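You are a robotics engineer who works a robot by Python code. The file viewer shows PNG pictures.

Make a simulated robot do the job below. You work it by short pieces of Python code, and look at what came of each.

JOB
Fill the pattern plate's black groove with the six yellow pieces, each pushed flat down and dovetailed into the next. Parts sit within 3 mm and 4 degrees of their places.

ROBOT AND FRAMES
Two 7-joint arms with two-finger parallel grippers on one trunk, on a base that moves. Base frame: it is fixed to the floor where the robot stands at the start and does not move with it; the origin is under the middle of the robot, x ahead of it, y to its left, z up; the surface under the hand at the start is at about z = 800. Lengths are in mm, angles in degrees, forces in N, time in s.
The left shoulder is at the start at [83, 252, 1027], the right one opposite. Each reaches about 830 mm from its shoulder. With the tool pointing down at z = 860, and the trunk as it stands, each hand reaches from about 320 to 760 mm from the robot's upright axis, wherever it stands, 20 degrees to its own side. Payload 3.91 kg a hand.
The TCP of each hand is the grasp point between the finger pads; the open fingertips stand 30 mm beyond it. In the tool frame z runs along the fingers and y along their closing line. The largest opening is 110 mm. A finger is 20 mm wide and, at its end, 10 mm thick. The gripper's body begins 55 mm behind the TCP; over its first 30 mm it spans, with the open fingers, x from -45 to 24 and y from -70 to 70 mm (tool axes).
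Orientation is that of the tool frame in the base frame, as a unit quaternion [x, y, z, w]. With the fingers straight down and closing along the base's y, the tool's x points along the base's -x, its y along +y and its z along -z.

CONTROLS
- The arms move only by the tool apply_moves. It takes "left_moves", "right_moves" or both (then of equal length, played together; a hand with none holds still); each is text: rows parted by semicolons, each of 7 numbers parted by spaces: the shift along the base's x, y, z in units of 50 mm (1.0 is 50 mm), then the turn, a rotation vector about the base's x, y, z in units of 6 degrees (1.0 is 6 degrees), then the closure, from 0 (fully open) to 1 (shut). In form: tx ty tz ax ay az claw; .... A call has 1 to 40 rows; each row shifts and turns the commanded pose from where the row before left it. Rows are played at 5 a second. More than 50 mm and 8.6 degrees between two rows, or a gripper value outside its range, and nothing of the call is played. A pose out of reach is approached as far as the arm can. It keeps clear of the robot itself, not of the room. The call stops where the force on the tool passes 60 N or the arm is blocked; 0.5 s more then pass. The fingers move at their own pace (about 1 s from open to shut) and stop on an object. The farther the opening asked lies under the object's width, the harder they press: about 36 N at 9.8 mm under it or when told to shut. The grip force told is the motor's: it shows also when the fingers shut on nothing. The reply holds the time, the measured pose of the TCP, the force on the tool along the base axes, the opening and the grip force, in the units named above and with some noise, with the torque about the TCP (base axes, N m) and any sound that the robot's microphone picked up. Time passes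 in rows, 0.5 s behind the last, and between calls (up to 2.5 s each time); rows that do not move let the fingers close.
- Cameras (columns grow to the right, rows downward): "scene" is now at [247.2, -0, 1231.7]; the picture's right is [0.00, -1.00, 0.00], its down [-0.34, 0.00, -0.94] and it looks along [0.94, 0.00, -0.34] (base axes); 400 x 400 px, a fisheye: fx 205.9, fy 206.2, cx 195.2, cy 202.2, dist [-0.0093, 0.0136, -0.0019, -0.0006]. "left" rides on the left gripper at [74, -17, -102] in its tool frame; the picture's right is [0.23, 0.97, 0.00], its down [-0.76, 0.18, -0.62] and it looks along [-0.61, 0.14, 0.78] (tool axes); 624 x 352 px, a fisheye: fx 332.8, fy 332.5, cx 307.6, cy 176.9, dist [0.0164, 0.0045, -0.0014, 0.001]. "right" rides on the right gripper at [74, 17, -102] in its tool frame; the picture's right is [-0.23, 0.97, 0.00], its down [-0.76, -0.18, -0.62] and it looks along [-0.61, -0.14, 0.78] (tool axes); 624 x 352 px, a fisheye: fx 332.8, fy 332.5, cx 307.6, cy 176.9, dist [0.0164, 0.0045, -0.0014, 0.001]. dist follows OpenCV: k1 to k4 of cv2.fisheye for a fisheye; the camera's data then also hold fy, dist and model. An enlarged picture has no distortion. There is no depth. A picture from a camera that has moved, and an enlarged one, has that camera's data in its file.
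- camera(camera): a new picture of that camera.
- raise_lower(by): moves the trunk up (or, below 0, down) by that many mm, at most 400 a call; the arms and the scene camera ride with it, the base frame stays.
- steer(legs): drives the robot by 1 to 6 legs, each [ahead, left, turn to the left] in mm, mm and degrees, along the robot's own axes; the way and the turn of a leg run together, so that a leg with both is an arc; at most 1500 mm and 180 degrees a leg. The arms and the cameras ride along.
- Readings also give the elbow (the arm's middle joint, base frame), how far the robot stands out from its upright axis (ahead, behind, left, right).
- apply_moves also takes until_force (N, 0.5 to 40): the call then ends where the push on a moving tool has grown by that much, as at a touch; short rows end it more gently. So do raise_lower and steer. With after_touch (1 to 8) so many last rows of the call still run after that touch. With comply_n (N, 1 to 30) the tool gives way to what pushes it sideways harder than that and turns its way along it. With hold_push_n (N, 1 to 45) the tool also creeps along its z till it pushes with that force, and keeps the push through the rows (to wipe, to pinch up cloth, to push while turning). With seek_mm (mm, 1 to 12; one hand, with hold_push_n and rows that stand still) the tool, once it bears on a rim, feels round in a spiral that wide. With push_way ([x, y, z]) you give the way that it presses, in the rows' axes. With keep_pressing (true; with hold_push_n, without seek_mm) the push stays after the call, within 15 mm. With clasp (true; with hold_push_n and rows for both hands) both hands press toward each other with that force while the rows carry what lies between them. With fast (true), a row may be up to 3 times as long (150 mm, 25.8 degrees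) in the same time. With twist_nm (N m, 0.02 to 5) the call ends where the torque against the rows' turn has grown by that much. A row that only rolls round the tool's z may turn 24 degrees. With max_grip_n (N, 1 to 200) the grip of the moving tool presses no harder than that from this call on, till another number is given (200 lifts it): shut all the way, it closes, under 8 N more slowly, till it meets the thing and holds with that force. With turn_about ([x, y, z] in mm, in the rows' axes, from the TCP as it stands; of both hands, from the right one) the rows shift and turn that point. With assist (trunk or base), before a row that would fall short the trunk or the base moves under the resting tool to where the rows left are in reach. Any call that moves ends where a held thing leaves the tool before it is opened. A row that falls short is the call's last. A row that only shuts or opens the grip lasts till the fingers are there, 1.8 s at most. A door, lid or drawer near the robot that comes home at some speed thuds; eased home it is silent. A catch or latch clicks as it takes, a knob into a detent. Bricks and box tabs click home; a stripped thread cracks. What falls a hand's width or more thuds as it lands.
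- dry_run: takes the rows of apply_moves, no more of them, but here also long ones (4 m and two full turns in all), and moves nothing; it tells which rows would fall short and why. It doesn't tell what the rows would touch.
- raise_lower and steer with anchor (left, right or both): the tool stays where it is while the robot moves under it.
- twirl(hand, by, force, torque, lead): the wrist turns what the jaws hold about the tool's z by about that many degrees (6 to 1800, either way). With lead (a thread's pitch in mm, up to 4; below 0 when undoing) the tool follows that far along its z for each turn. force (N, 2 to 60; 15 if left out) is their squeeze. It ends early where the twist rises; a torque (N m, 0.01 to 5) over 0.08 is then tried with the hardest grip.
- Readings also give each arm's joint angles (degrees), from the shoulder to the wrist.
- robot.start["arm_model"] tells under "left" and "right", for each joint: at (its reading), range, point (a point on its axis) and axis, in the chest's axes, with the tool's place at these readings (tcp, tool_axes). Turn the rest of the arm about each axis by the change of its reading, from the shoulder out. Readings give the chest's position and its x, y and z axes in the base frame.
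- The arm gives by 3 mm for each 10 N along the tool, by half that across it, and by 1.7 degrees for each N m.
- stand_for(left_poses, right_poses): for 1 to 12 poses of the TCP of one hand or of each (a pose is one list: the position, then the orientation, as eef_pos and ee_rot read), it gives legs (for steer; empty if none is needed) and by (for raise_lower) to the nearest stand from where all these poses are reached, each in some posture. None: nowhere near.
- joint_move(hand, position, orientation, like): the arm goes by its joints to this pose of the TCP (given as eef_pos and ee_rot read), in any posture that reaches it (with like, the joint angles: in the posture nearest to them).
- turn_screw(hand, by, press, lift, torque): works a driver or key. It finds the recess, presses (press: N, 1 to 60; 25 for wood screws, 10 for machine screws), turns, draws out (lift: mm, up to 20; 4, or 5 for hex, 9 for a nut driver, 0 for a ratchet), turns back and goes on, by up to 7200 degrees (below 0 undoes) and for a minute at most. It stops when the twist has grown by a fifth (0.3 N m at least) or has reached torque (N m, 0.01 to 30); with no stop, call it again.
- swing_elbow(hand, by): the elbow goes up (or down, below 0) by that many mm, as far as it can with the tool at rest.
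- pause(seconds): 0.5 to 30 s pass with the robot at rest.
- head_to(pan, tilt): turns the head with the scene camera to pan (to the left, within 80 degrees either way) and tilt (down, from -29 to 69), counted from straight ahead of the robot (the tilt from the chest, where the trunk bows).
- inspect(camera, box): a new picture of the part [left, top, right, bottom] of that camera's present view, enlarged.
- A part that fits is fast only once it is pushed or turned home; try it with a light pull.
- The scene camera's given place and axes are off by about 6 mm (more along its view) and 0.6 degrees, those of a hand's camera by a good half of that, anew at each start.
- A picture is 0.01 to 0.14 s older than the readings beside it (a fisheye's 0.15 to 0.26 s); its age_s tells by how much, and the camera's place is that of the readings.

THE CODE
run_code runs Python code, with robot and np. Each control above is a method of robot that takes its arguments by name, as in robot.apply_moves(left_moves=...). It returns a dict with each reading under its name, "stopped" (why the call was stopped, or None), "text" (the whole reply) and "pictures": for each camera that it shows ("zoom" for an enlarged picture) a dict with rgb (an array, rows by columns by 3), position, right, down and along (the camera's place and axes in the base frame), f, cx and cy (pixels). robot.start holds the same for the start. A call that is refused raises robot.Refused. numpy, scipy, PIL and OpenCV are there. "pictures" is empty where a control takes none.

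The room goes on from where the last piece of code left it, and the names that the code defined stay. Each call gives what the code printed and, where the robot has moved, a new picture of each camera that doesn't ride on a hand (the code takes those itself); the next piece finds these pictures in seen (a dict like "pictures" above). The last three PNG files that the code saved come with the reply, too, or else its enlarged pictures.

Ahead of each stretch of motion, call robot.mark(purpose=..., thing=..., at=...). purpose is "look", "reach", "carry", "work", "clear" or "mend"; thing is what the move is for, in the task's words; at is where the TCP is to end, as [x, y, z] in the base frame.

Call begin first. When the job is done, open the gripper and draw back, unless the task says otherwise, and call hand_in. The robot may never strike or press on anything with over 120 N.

Request:
begin()

```text
The code runs in /workdir/runs/start0.
clock: 0.0
left_eef_pos: [356.5, 83.3, 1159.7]
left_ee_rot: [-0.001, 1.0, -0.001, 0.0]
left_force: [-0.5, -0.5, 0.8]
left_moment: [0.0, 0.0, 0.03]
left_finger_gap: 110.0
left_finger_force: 0.0
left_joint angles: [155.7, 22.5, -66.7, 100.4, -51.1, 115.2, -86.8]
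left_elbow: [350.8, 352.2, 1206.3]
right_eef_pos: [357.0, -244.3, 1193.2]
right_ee_rot: [0.0, 1.0, 0.0, 0.001]
right_force: [0.0, 0.6, -0.1]
right_moment: [-0.01, -0.02, 0.01]
right_finger_gap: 110.1
right_finger_force: 0.1
right_joint angles: [24.2, 139.5, 52.0, 102.1, -33.2, 103.3, -132.1]
right_elbow: [146.8, -448.7, 1287.5]
trunk travel left (down, up): [-287.0, 227.0]
robot x, y, heading: [-2.4, 2.8, -0.1]
stands out: [429.0, 317.0, 425.0, 530.0]
chest position: [65.0, 0.2, 1038.0]
chest axes: [[0.8263, 0.0, -0.5632], [0.0, 1.0, 0.0], [0.5632, 0.0, 0.8263]]
head pan, tilt: [0.0, 20.1]
at 0 s; pictures: scene
```

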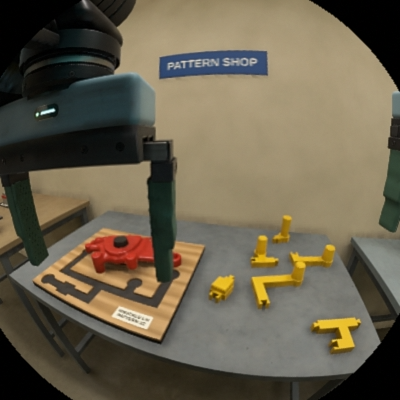

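```python
from PIL import Image
import cv2, json
print(robot.start.keys())
print(robot.start['arm_model'])
def save(p,name,s=1):
    im=Image.fromarray(np.asarray(p['rgb']).astype('uint8'))
    if s!=1: im=im.resize((int(im.width*s),int(im.height*s)),Image.LANCZOS)
    im.save(name)
def meta(p): return {k:v for k,v in p.items() if k!='rgb'}
r=robot.inspect(camera='scene',box=[20,200,220,360]); z1=r['pictures']['zoom']; print(meta(z1),z1['rgb'].shape)
r=robot.inspect(camera='scene',box=[195,200,375,370]); z2=r['pictures']['zoom']; print(meta(z2))
l=robot.camera(camera='left')['pictures']['left']; rr=robot.camera(camera='right')['pictures']['right']
print(meta(l),meta(rr))
save(z1,'a.png');save(z2,'b.png')
Image.fromarray(np.vstack([l['rgb'],rr['rgb']]).astype('uint8')).resize((1248,1408)).save('c.png')
```

```text
dict_keys(['stopped', 'text', 'clock', 'left_eef_pos', 'left_ee_rot', 'left_force', 'left_moment', 'left_finger_gap', 'left_finger_force', 'left_joint angles', 'left_elbow', 'right_eef_pos', 'right_ee_rot', 'right_force', 'right_moment', 'right_finger_gap', 'right_finger_force', 'right_joint angles', 'right_elbow', 'trunk travel left (down, up)', 'robot x, y, heading', 'stands out', 'chest position', 'chest axes', 'head pan, tilt', 'pictures', 'arm_model'])
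{'left': {'at': [155.73, 22.54, -66.67, 100.38, -51.08, 115.16, -86.76], 'range': [[-66.0, 170.0], [-23.0, 147.0], [-147.0, 147.0], [2.0, 144.0], [-164.0, 164.0], [-115.0, 115.0], [-172.0, 172.0]], 'point': [[20.0, 182.0, 0.0], [20.0, 252.0, 0.0], [57.9, 290.3, 84.1], [139.9, 354.1, 294.7], [122.3, 272.0, 354.0], [63.5, 83.3, 421.7], [94.5, 83.3, 376.3]], 'axis': [[0.0, -1.0, 0.0], [-0.9116, 0.0, 0.4111], [-0.3797, -0.3833, -0.842], [0.8995, -0.3658, -0.2391], [0.2812, 0.9033, -0.324], [0.8253, -0.0553, 0.5619], [-0.5627, 0.001, 0.8266]], 'slides': [False, False, False, False, False, False, False], 'tcp': [170.4, 83.2, 264.7], 'tool_axes': [[-0.8266, -0.0012, -0.5627], [-0.0004, 1.0, -0.0015], [0.5627, -0.001, -0.8266]]}, 'right': {'at': [24.19, 139.47, 51.97, 102.14, -33.15, 103.28, -132.12], 'range': [[-66.0, 170.0], [-23.0, 147.0], [-147.0, 147.0], [2.0, 144.0], [-164.0, 164.0], [-115.0, 115.0], [-172.0, 172.0]], 'point': [[20.0, -182.0, 0.0], [20.0, -252.0, 0.0], [-11.1, -316.9, 69.2], [-73.1, -450.3, 252.3], [-39.7, -394.6, 332.0], [45.9, -243.8, 448.4], [76.9, -243.8, 403.0]], 'axis': [[0.0, -1.0, 0.0], [-0.9122, 0.0, -0.4098], [-0.3115, -0.6498, 0.6933], [-0.8825, 0.4683, 0.0424], [0.4099, 0.722, 0.5574], [-0.6129, 0.6706, -0.4179], [0.5633, 0.0, -0.8263]], 'slides': [False, False, False, False, False, False, False], 'tcp': [152.9, -243.8, 291.4], 'tool_axes': [[-0.8263, -0.0001, -0.5633], [0.0, 1.0, -0.0001], [0.5633, 0.0, -0.8263]]}}
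{'position': array([ 247.2,   -0. , 1231.7]), 'right': array([ 0., -1.,  0.]), 'down': array([-0.3429,  0.    , -0.9394]), 'along': array([ 0.9394,  0.    , -0.3429]), 'f': 174.1, 'cx': 373.2, 'cy': 26.4, 'age_s': 0.211} (400, 400, 3)
{'position': array([ 247.2,   -0. , 1231.7]), 'right': array([ 0., -1.,  0.]), 'down': array([-0.3429,  0.    , -0.9394]), 'along': array([ 0.9394,  0.    , -0.3429]), 'f': 185.3, 'cx': 2.5, 'cy': 2.5, 'age_s': 0.211}
{'position': array([ 284.1,   67. , 1262.2]), 'right': array([-0.2283,  0.9736, -0.0017]), 'down': array([0.7612, 0.1794, 0.6232]), 'along': array([ 0.6071,  0.141 , -0.7821]), 'f': 332.8, 'cx': 307.6, 'cy': 176.9, 'fy': 332.5, 'dist': array([ 0.0164,  0.0045, -0.0014,  0.001 ]), 'model': 'fisheye', 'age_s': 0.189} {'position': array([ 281.9, -226.3, 1294.8]), 'right': array([2.284e-01, 9.736e-01, 2.000e-04]), 'down': array([ 0.7614, -0.1787,  0.6233]), 'along': array([ 0.6068, -0.1423, -0.782 ]), 'f': 332.8, 'cx': 307.6, 'cy': 176.9, 'fy': 332.5, 'dist': array([ 0.0164,  0.0045, -0.0014,  0.001 ]), 'model': 'fisheye', 'age_s': 0.177}
at 0 s; pictures: a.png, b.png, c.png
```

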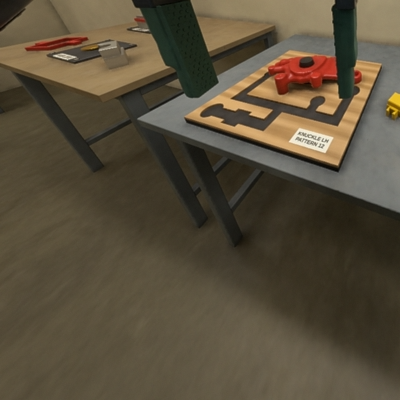

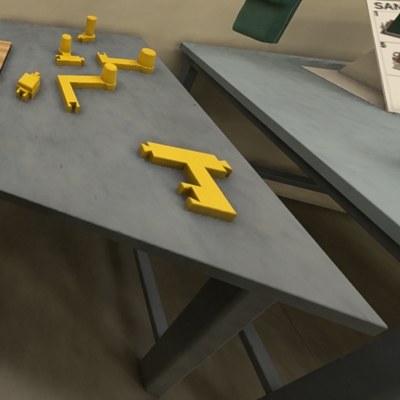

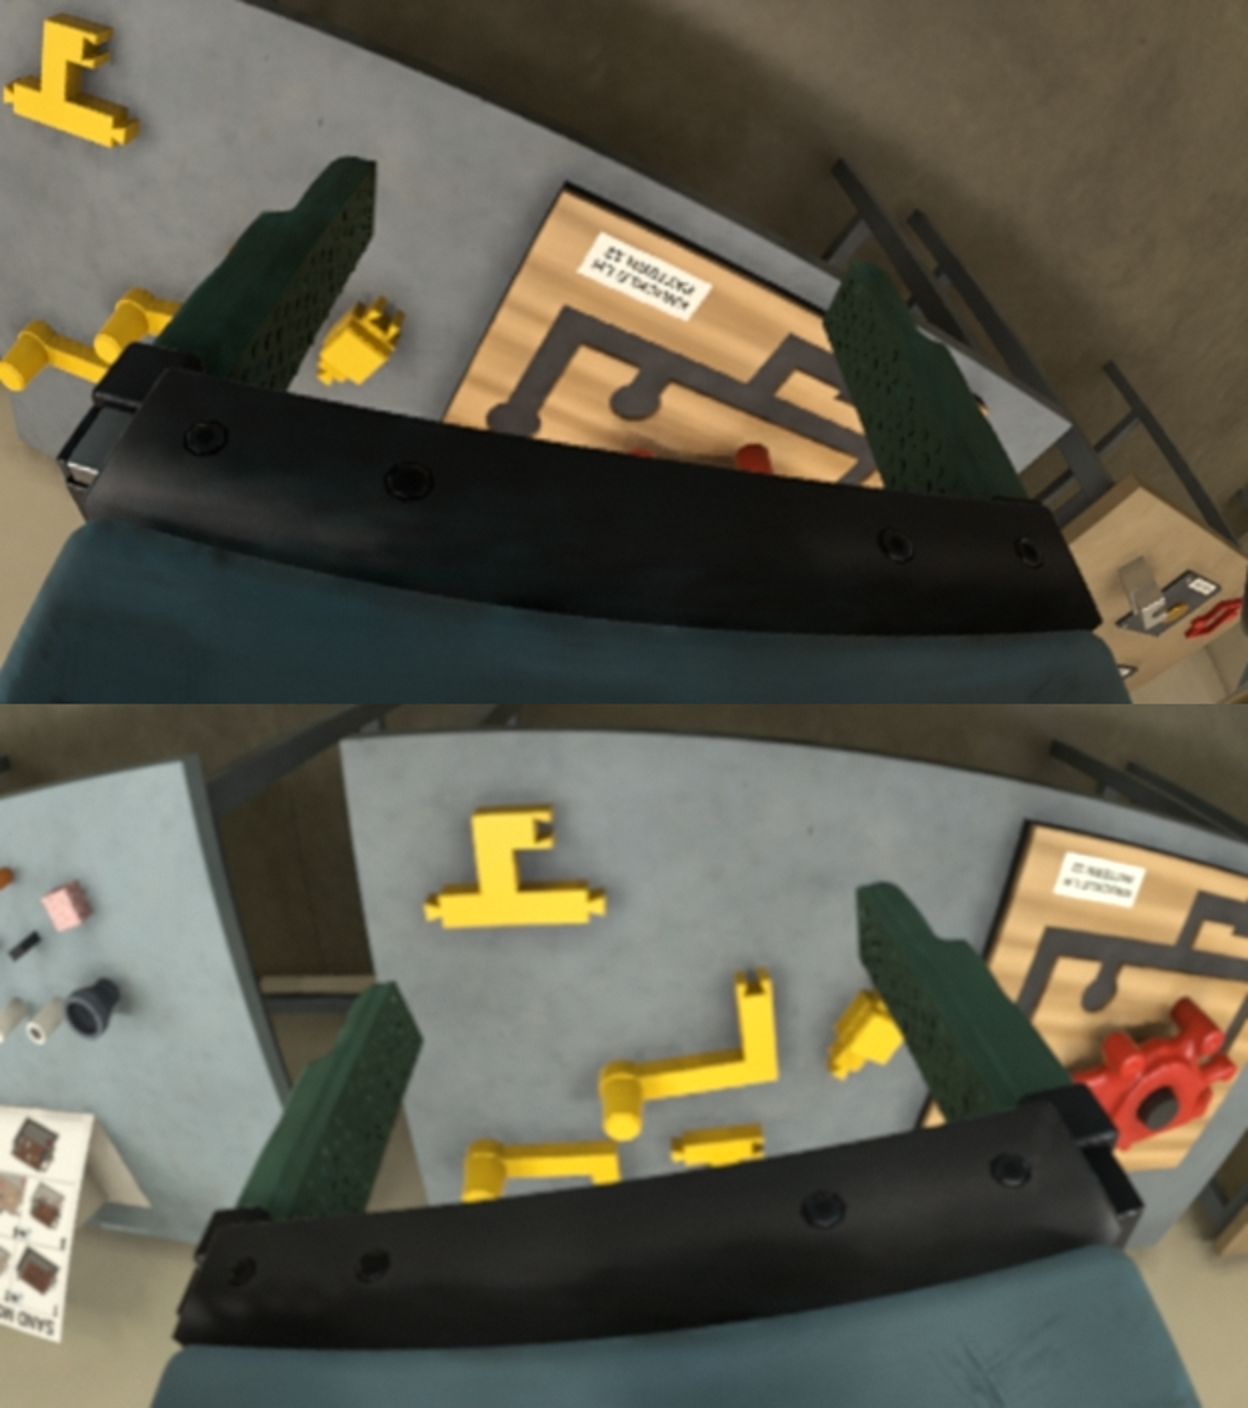

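```python
def proj(p,P):
    P=np.asarray(P,float); d=P-p['position']
    x=d@p['right']; y=d@p['down']; z=d@p['along']
    fx=p['f']; fy=p.get('fy',fx)
    if p.get('model')=='fisheye':
        r=np.hypot(x,y); th=np.arctan2(r,z); k=p['dist']
        td=th*(1+k[0]*th**2+k[1]*th**4+k[2]*th**6+k[3]*th**8)
        s=td/np.maximum(r,1e-9)
        return np.stack([p['cx']+fx*x*s,p['cy']+fy*y*s],-1)
    z=np.where(z>1e-6,z,1e-6)
    return np.stack([p['cx']+fx*x/z,p['cy']+fy*y/z],-1)
def ray(p,uv):
    uv=np.asarray(uv,float); fx=p['f']; fy=p.get('fy',fx)
    x=(uv[...,0]-p['cx'])/fx; y=(uv[...,1]-p['cy'])/fy
    if p.get('model')=='fisheye':
        td=np.hypot(x,y); th=td.copy(); k=p['dist']
        for i in range(20): th=td/(1+k[0]*th**2+k[1]*th**4+k[2]*th**6+k[3]*th**8)
        s=np.sin(th)/np.maximum(td,1e-9); x=x*s;y=y*s;z=np.cos(th)
    else: z=np.ones_like(x)
    d=x[...,None]*p['right']+y[...,None]*p['down']+z[...,None]*p['along']
    return d/np.linalg.norm(d,axis=-1,keepdims=True)
def back(p,uv,z):
    d=ray(p,uv); t=(z-p['position'][2])/d[...,2]
    return p['position']+d*t[...,None]
def ortho(ps,xr,yr,z,res=0.5):
    # image: up=+x, left=+y
    xs=np.arange(xr[1],xr[0],-res); ys=np.arange(yr[1],yr[0],-res)
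    X,Y=np.meshgrid(xs,ys,indexing='ij'); P=np.stack([X,Y,np.full_like(X,z)],-1)
    acc=np.zeros(X.shape+(3,)); W=np.zeros(X.shape)
    for p in ps:
        uv=proj(p,P).astype('float32'); h,w=p['rgb'].shape[:2]
        m=np.minimum(np.minimum(uv[...,0],w-1-uv[...,0]),np.minimum(uv[...,1],h-1-uv[...,1]))
        wt=np.clip(m,0,30)*p['f']**3
        im=cv2.remap(np.asarray(p['rgb']).astype('uint8'),uv[...,0],uv[...,1],cv2.INTER_CUBIC)
        acc+=im*wt[...,None]; W+=wt
    return (acc/np.maximum(W,1e-9)[...,None]).astype('uint8')
def grid(im,xr,yr,res,step=50):
    im=im.copy()
    for x in np.arange(np.ceil(xr[0]/step)*step,xr[1],step):
        v=int(round((xr[1]-x)/res)); cv2.line(im,(0,v),(12,v),(0,255,255),1); cv2.putText(im,'%d'%x,(14,v+4),0,0.4,(0,255,255),1)
        for y in np.arange(np.ceil(yr[0]/step)*step,yr[1],step):
            u=int(round((yr[1]-y)/res)); cv2.drawMarker(im,(u,v),(0,255,255),0,5,1)
    for y in np.arange(np.ceil(yr[0]/step)*step,yr[1],step):
        u=int(round((yr[1]-y)/res)); cv2.putText(im,'%d'%y,(u-12,12),0,0.4,(0,255,255),1)
    return im
def zoom(cam,box): return robot.inspect(camera=cam,box=[float(b) for b in box])['pictures']['zoom']
def tiles(cam,box,size,step):
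    out=[]
    for u in np.arange(box[0],box[2]-size+step,step):
        for v in np.arange(box[1],box[3]-size+step,step):
            try: out.append(zoom(cam,[u,v,u+size,v+size]))
            except robot.Refused as e: print(e)
    return out
S0=robot.camera(camera='scene')['pictures']['scene']
import time; t=time.time()
T0=tiles('scene',[25,210,370,365],50,42); print(len(T0),time.time()-t,[round(p['f']) for p in T0])
xr=(380,1080);yr=(-520,560)
Image.fromarray(grid(ortho(T0,xr,yr,812,0.75),xr,yr,0.75)).save('a.png')
print(robot.camera(camera='scene')['clock'] if 'clock' in robot.camera(camera='scene') else None)
```

```text
411.0 is not a number from 0 to 400
411.0 is not a number from 0 to 400
411.0 is not a number from 0 to 400
411.0 is not a number from 0 to 400
32 9.12422251701355 [857, 732, 579, 297, 1166, 1031, 829, 542, 1425, 1271, 985, 679, 1492, 1382, 1107, 789, 1492, 1376, 1097, 781, 1406, 1258, 973, 668, 1139, 1007, 813, 529, 829, 706, 556, 304]
None
at 0 s; pictures: a.png
```

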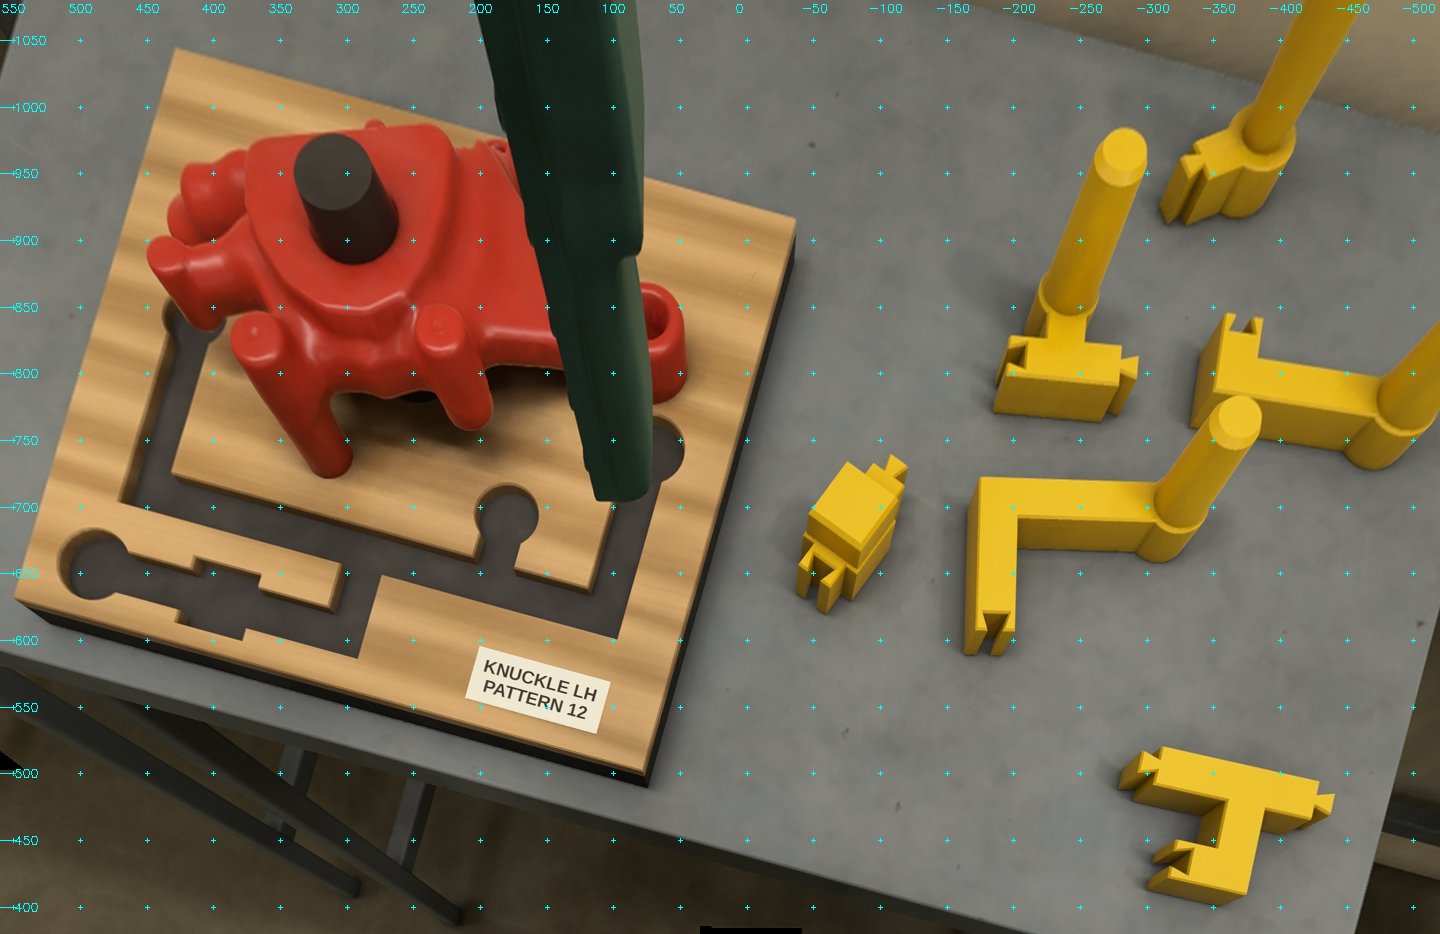

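```python
def zat(cam,base,P,half):
    uv=proj(base,P); h,w=base['rgb'].shape[:2]
    u=np.clip(uv[0],half,w-half); v=np.clip(uv[1],half,h-half)
    return zoom(cam,[u-half,v-half,u+half,v+half])
def montage(ps,n,name,s=1):
    ims=[np.asarray(p['rgb'] if isinstance(p,dict) else p).astype('uint8') for p in ps]
    H=max(i.shape[0] for i in ims);W=max(i.shape[1] for i in ims)
    R=(len(ims)+n-1)//n; out=np.zeros((R*H,n*W,3),'uint8')
    for k,i in enumerate(ims): out[(k//n)*H:(k//n)*H+i.shape[0],(k%n)*W:(k%n)*W+i.shape[1]]=i
    im=Image.fromarray(out)
    if s!=1: im=im.resize((int(im.width*s),int(im.height*s)),Image.LANCZOS)
    im.save(name)
L0=l;R0=rr
pos={'A':([460,-360,815],28),'B':([680,-80,815],18),'C':([690,-260,815],32),'D':([830,-240,825],20),'E':([780,-430,825],26),'F':([950,-370,835],18)}
ZS0={k:zat('scene',S0,*v) for k,v in pos.items()}
montage(list(ZS0.values()),3,'a.png',1.3)
TR0=tiles('right',[190,30,620,260],60,50)
print(len(TR0),TR0[0]['rgb'].shape,[round(p['f']) for p in TR0])
Image.fromarray(grid(ortho(TR0,xr,yr,812,0.75),xr,yr,0.75)).save('b.png')
TL0=tiles('left',[0,0,520,250],60,50)
Image.fromarray(grid(ortho(TL0,xr,yr,812,0.75),xr,yr,0.75)).save('c.png')
```

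```text
650.0 is not a number from 0 to 624
650.0 is not a number from 0 to 624
650.0 is not a number from 0 to 624
650.0 is not a number from 0 to 624
650.0 is not a number from 0 to 624
40 (624, 624, 3) [2328, 2328, 2328, 2328, 2328, 2328, 2328, 2328, 2328, 2328, 2328, 2328, 2328, 2328, 2328, 2328, 2328, 2328, 2328, 2328, 2328, 2328, 2328, 2328, 2328, 2320, 2328, 2328, 2328, 2328, 1875, 2069, 2231, 2182, 2010, 1424, 1602, 1750, 1705, 1547]
at 0 s; pictures: a.png, b.png, c.png
```

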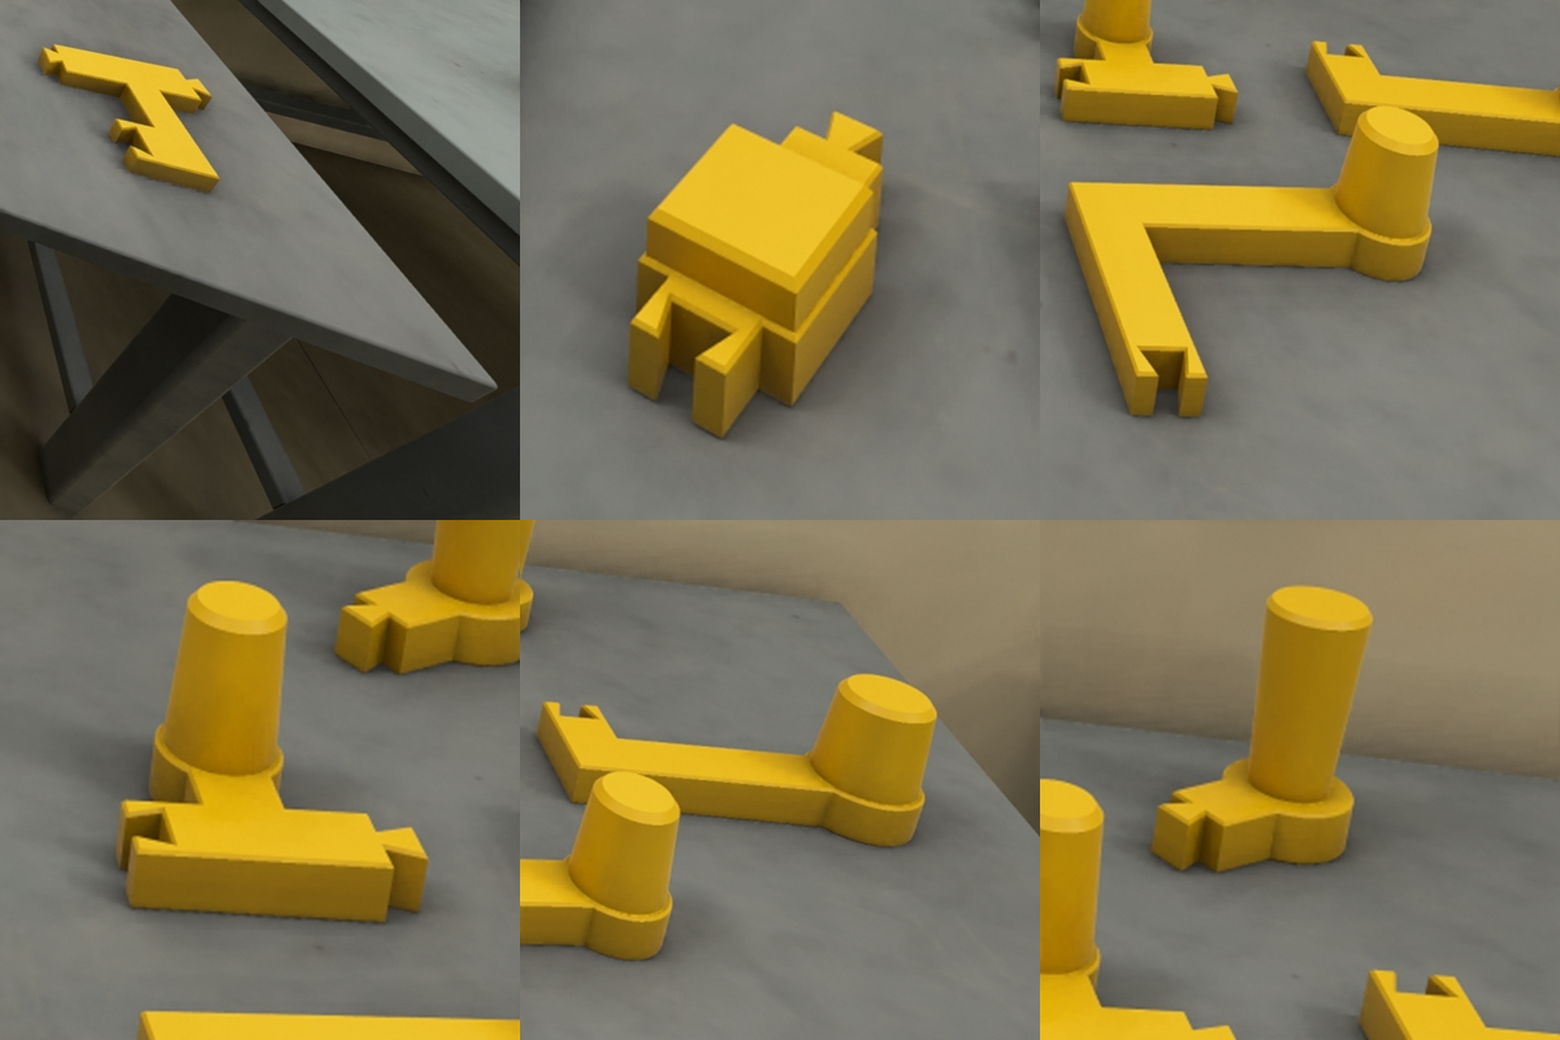

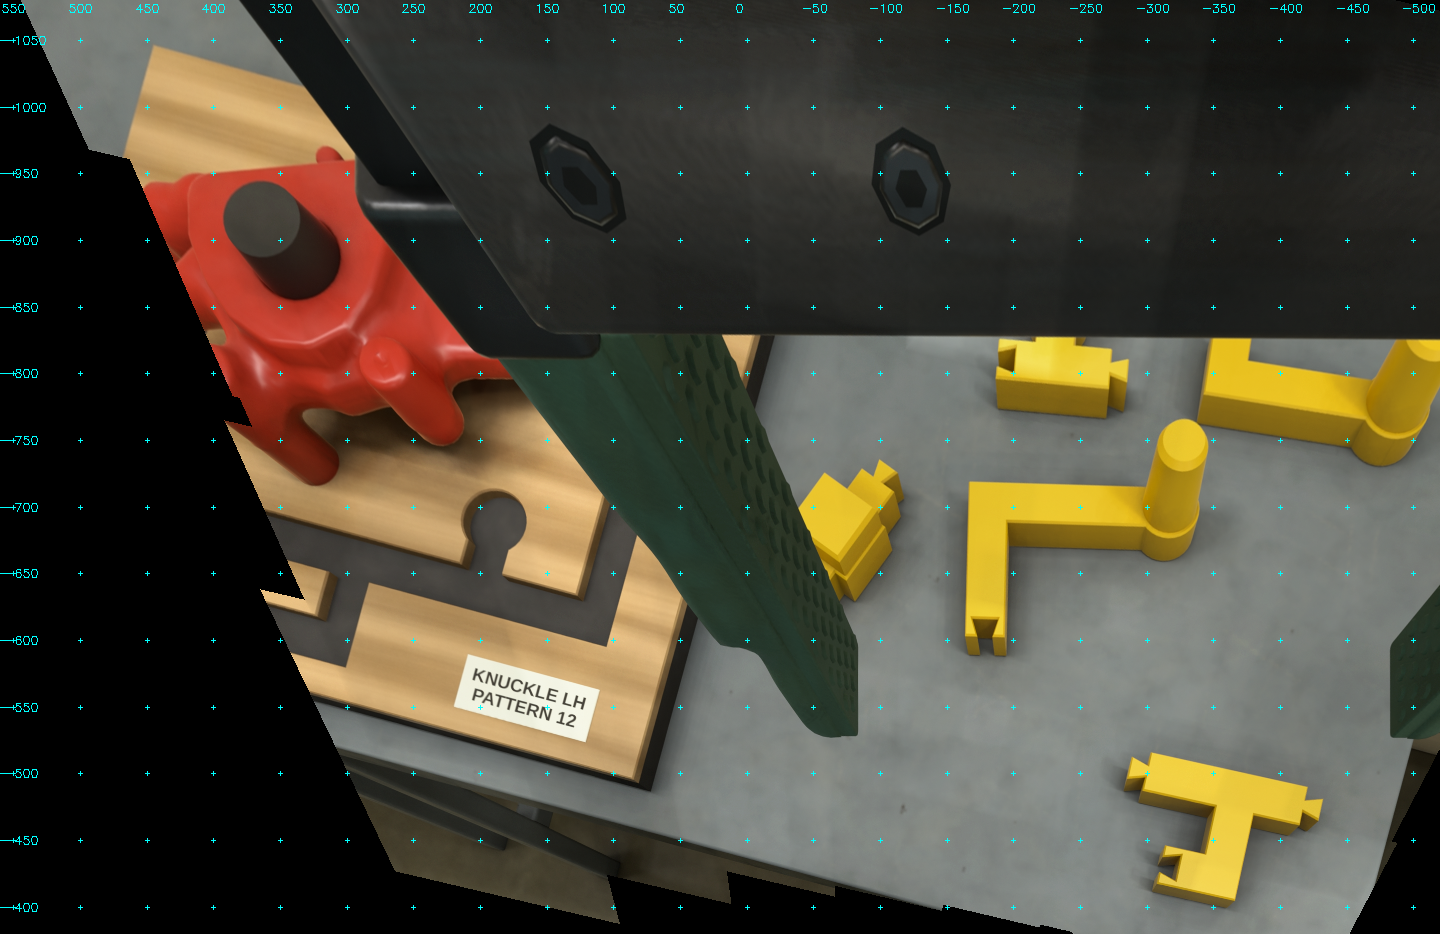

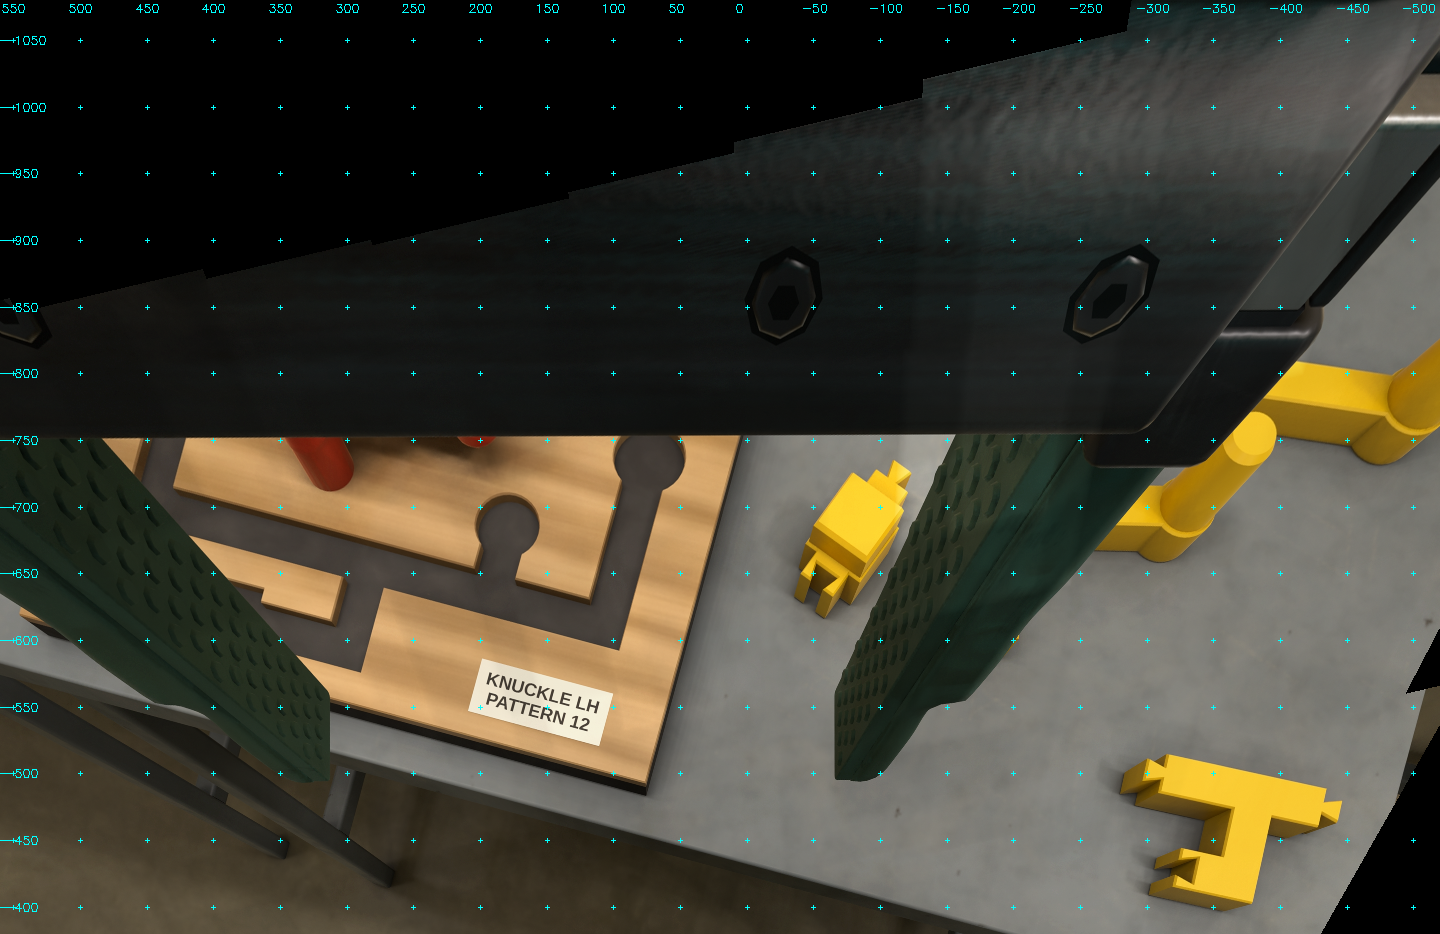

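```python
a=[zat('right',R0,[480,-290,822],18),zat('right',R0,[420,-315,822],18),zat('right',R0,[595,-178,822],18),zat('left',L0,[635,-58,822],18),zat('right',R0,[785,-195,822],18),zat('right',R0,[470,-410,822],18)]
print([p['f'] for p in a])
montage(a,3,'a.png',0.85)
xr2=(380,530);yr2=(-440,-260)
ZA=[zat('right',R0,[x,y,822],26) for x in (420,480) for y in (-310,-360,-410)]
Image.fromarray(grid(ortho(ZA,xr2,yr2,830,0.15),xr2,yr2,0.15,10)).save('b.png')
```

```text
[2327.8, 2327.8, 2327.8, 2327.8, 2327.8, 2327.8]
at 0 s; pictures: a.png, b.png
```

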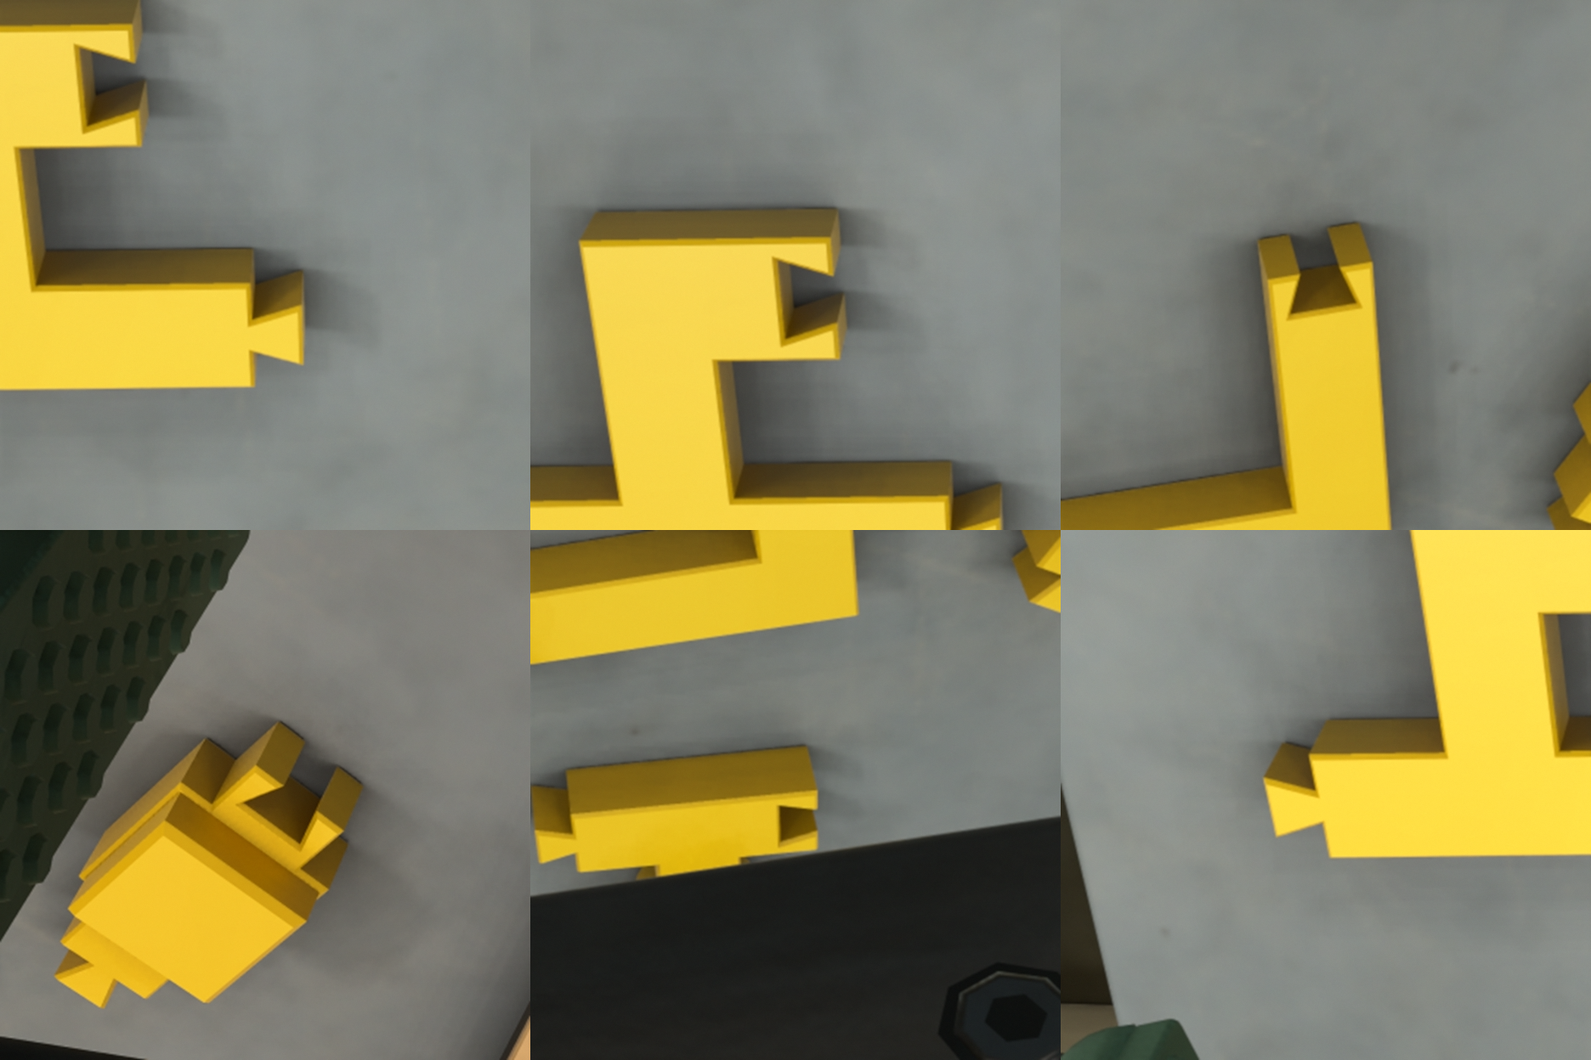

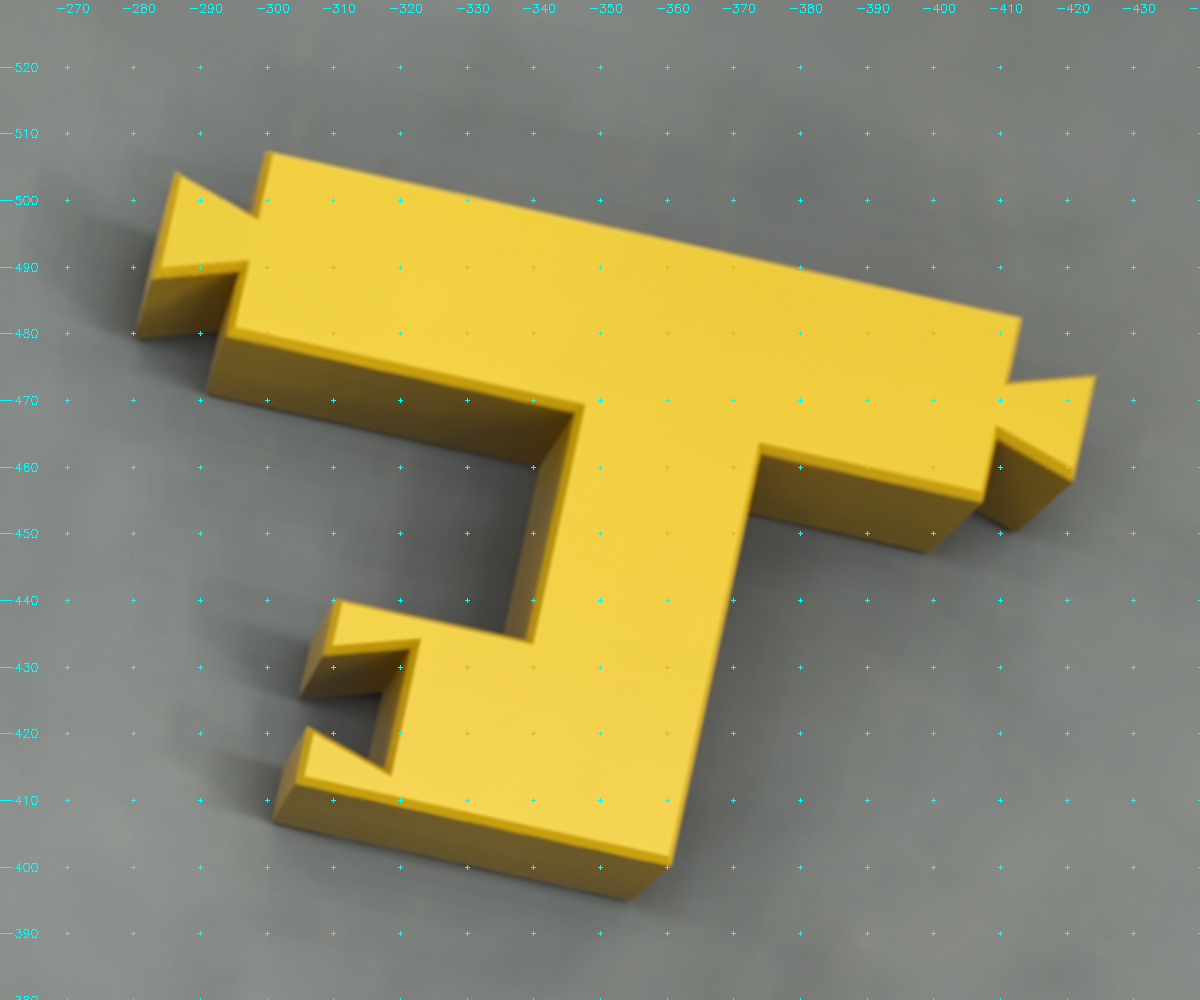

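```python
from scipy.spatial.transform import Rotation as Rot
def Rz(d): return Rot.from_euler('z',d,degrees=True).as_matrix()
def orthoF(ps,org,R,xr,yr,z,res,step=10):
    if np.isscalar(R): R=Rz(R)
    org=np.array(org,float)
    qs=[]
    for p in ps:
        q=dict(p); q['position']=R.T@(p['position']-org)
        for k in('right','down','along'): q[k]=R.T@p[k]
        qs.append(q)
    im=ortho(qs,xr,yr,z,res)
    return grid(im,xr,yr,res,step) if step else im
TP=tiles('scene',[38,245,190,320],28,22); print(len(TP),min(p['f'] for p in TP),max(p['f'] for p in TP))
Image.fromarray(orthoF(TP,[650,272,0],-15,(-120,200),(-240,250),830,0.33,20)).save('a.png')
TS=tiles('scene',[205,210,365,360],28,22); print(len(TS))
ims=[orthoF(TS,[670,-75,0],-33,(-80,80),(-80,80),830,0.25,20),orthoF(TS,[790,-225,0],-5,(-60,100),(-80,80),830,0.25,20),orthoF(TS,[945,-372,0],20,(-80,80),(-60,100),830,0.25,20),orthoF(TS,[775,-350,0],-10,(-80,80),(-135,25),830,0.25,20)]
montage(ims,2,'b.png')
Image.fromarray(orthoF(TS,[688,-182,0],-2,(-130,60),(-180,40),830,0.25,20)).save('c.png')
```

```text
28 1053.5 1492.2
49
at 0 s; pictures: a.png, b.png, c.png
```

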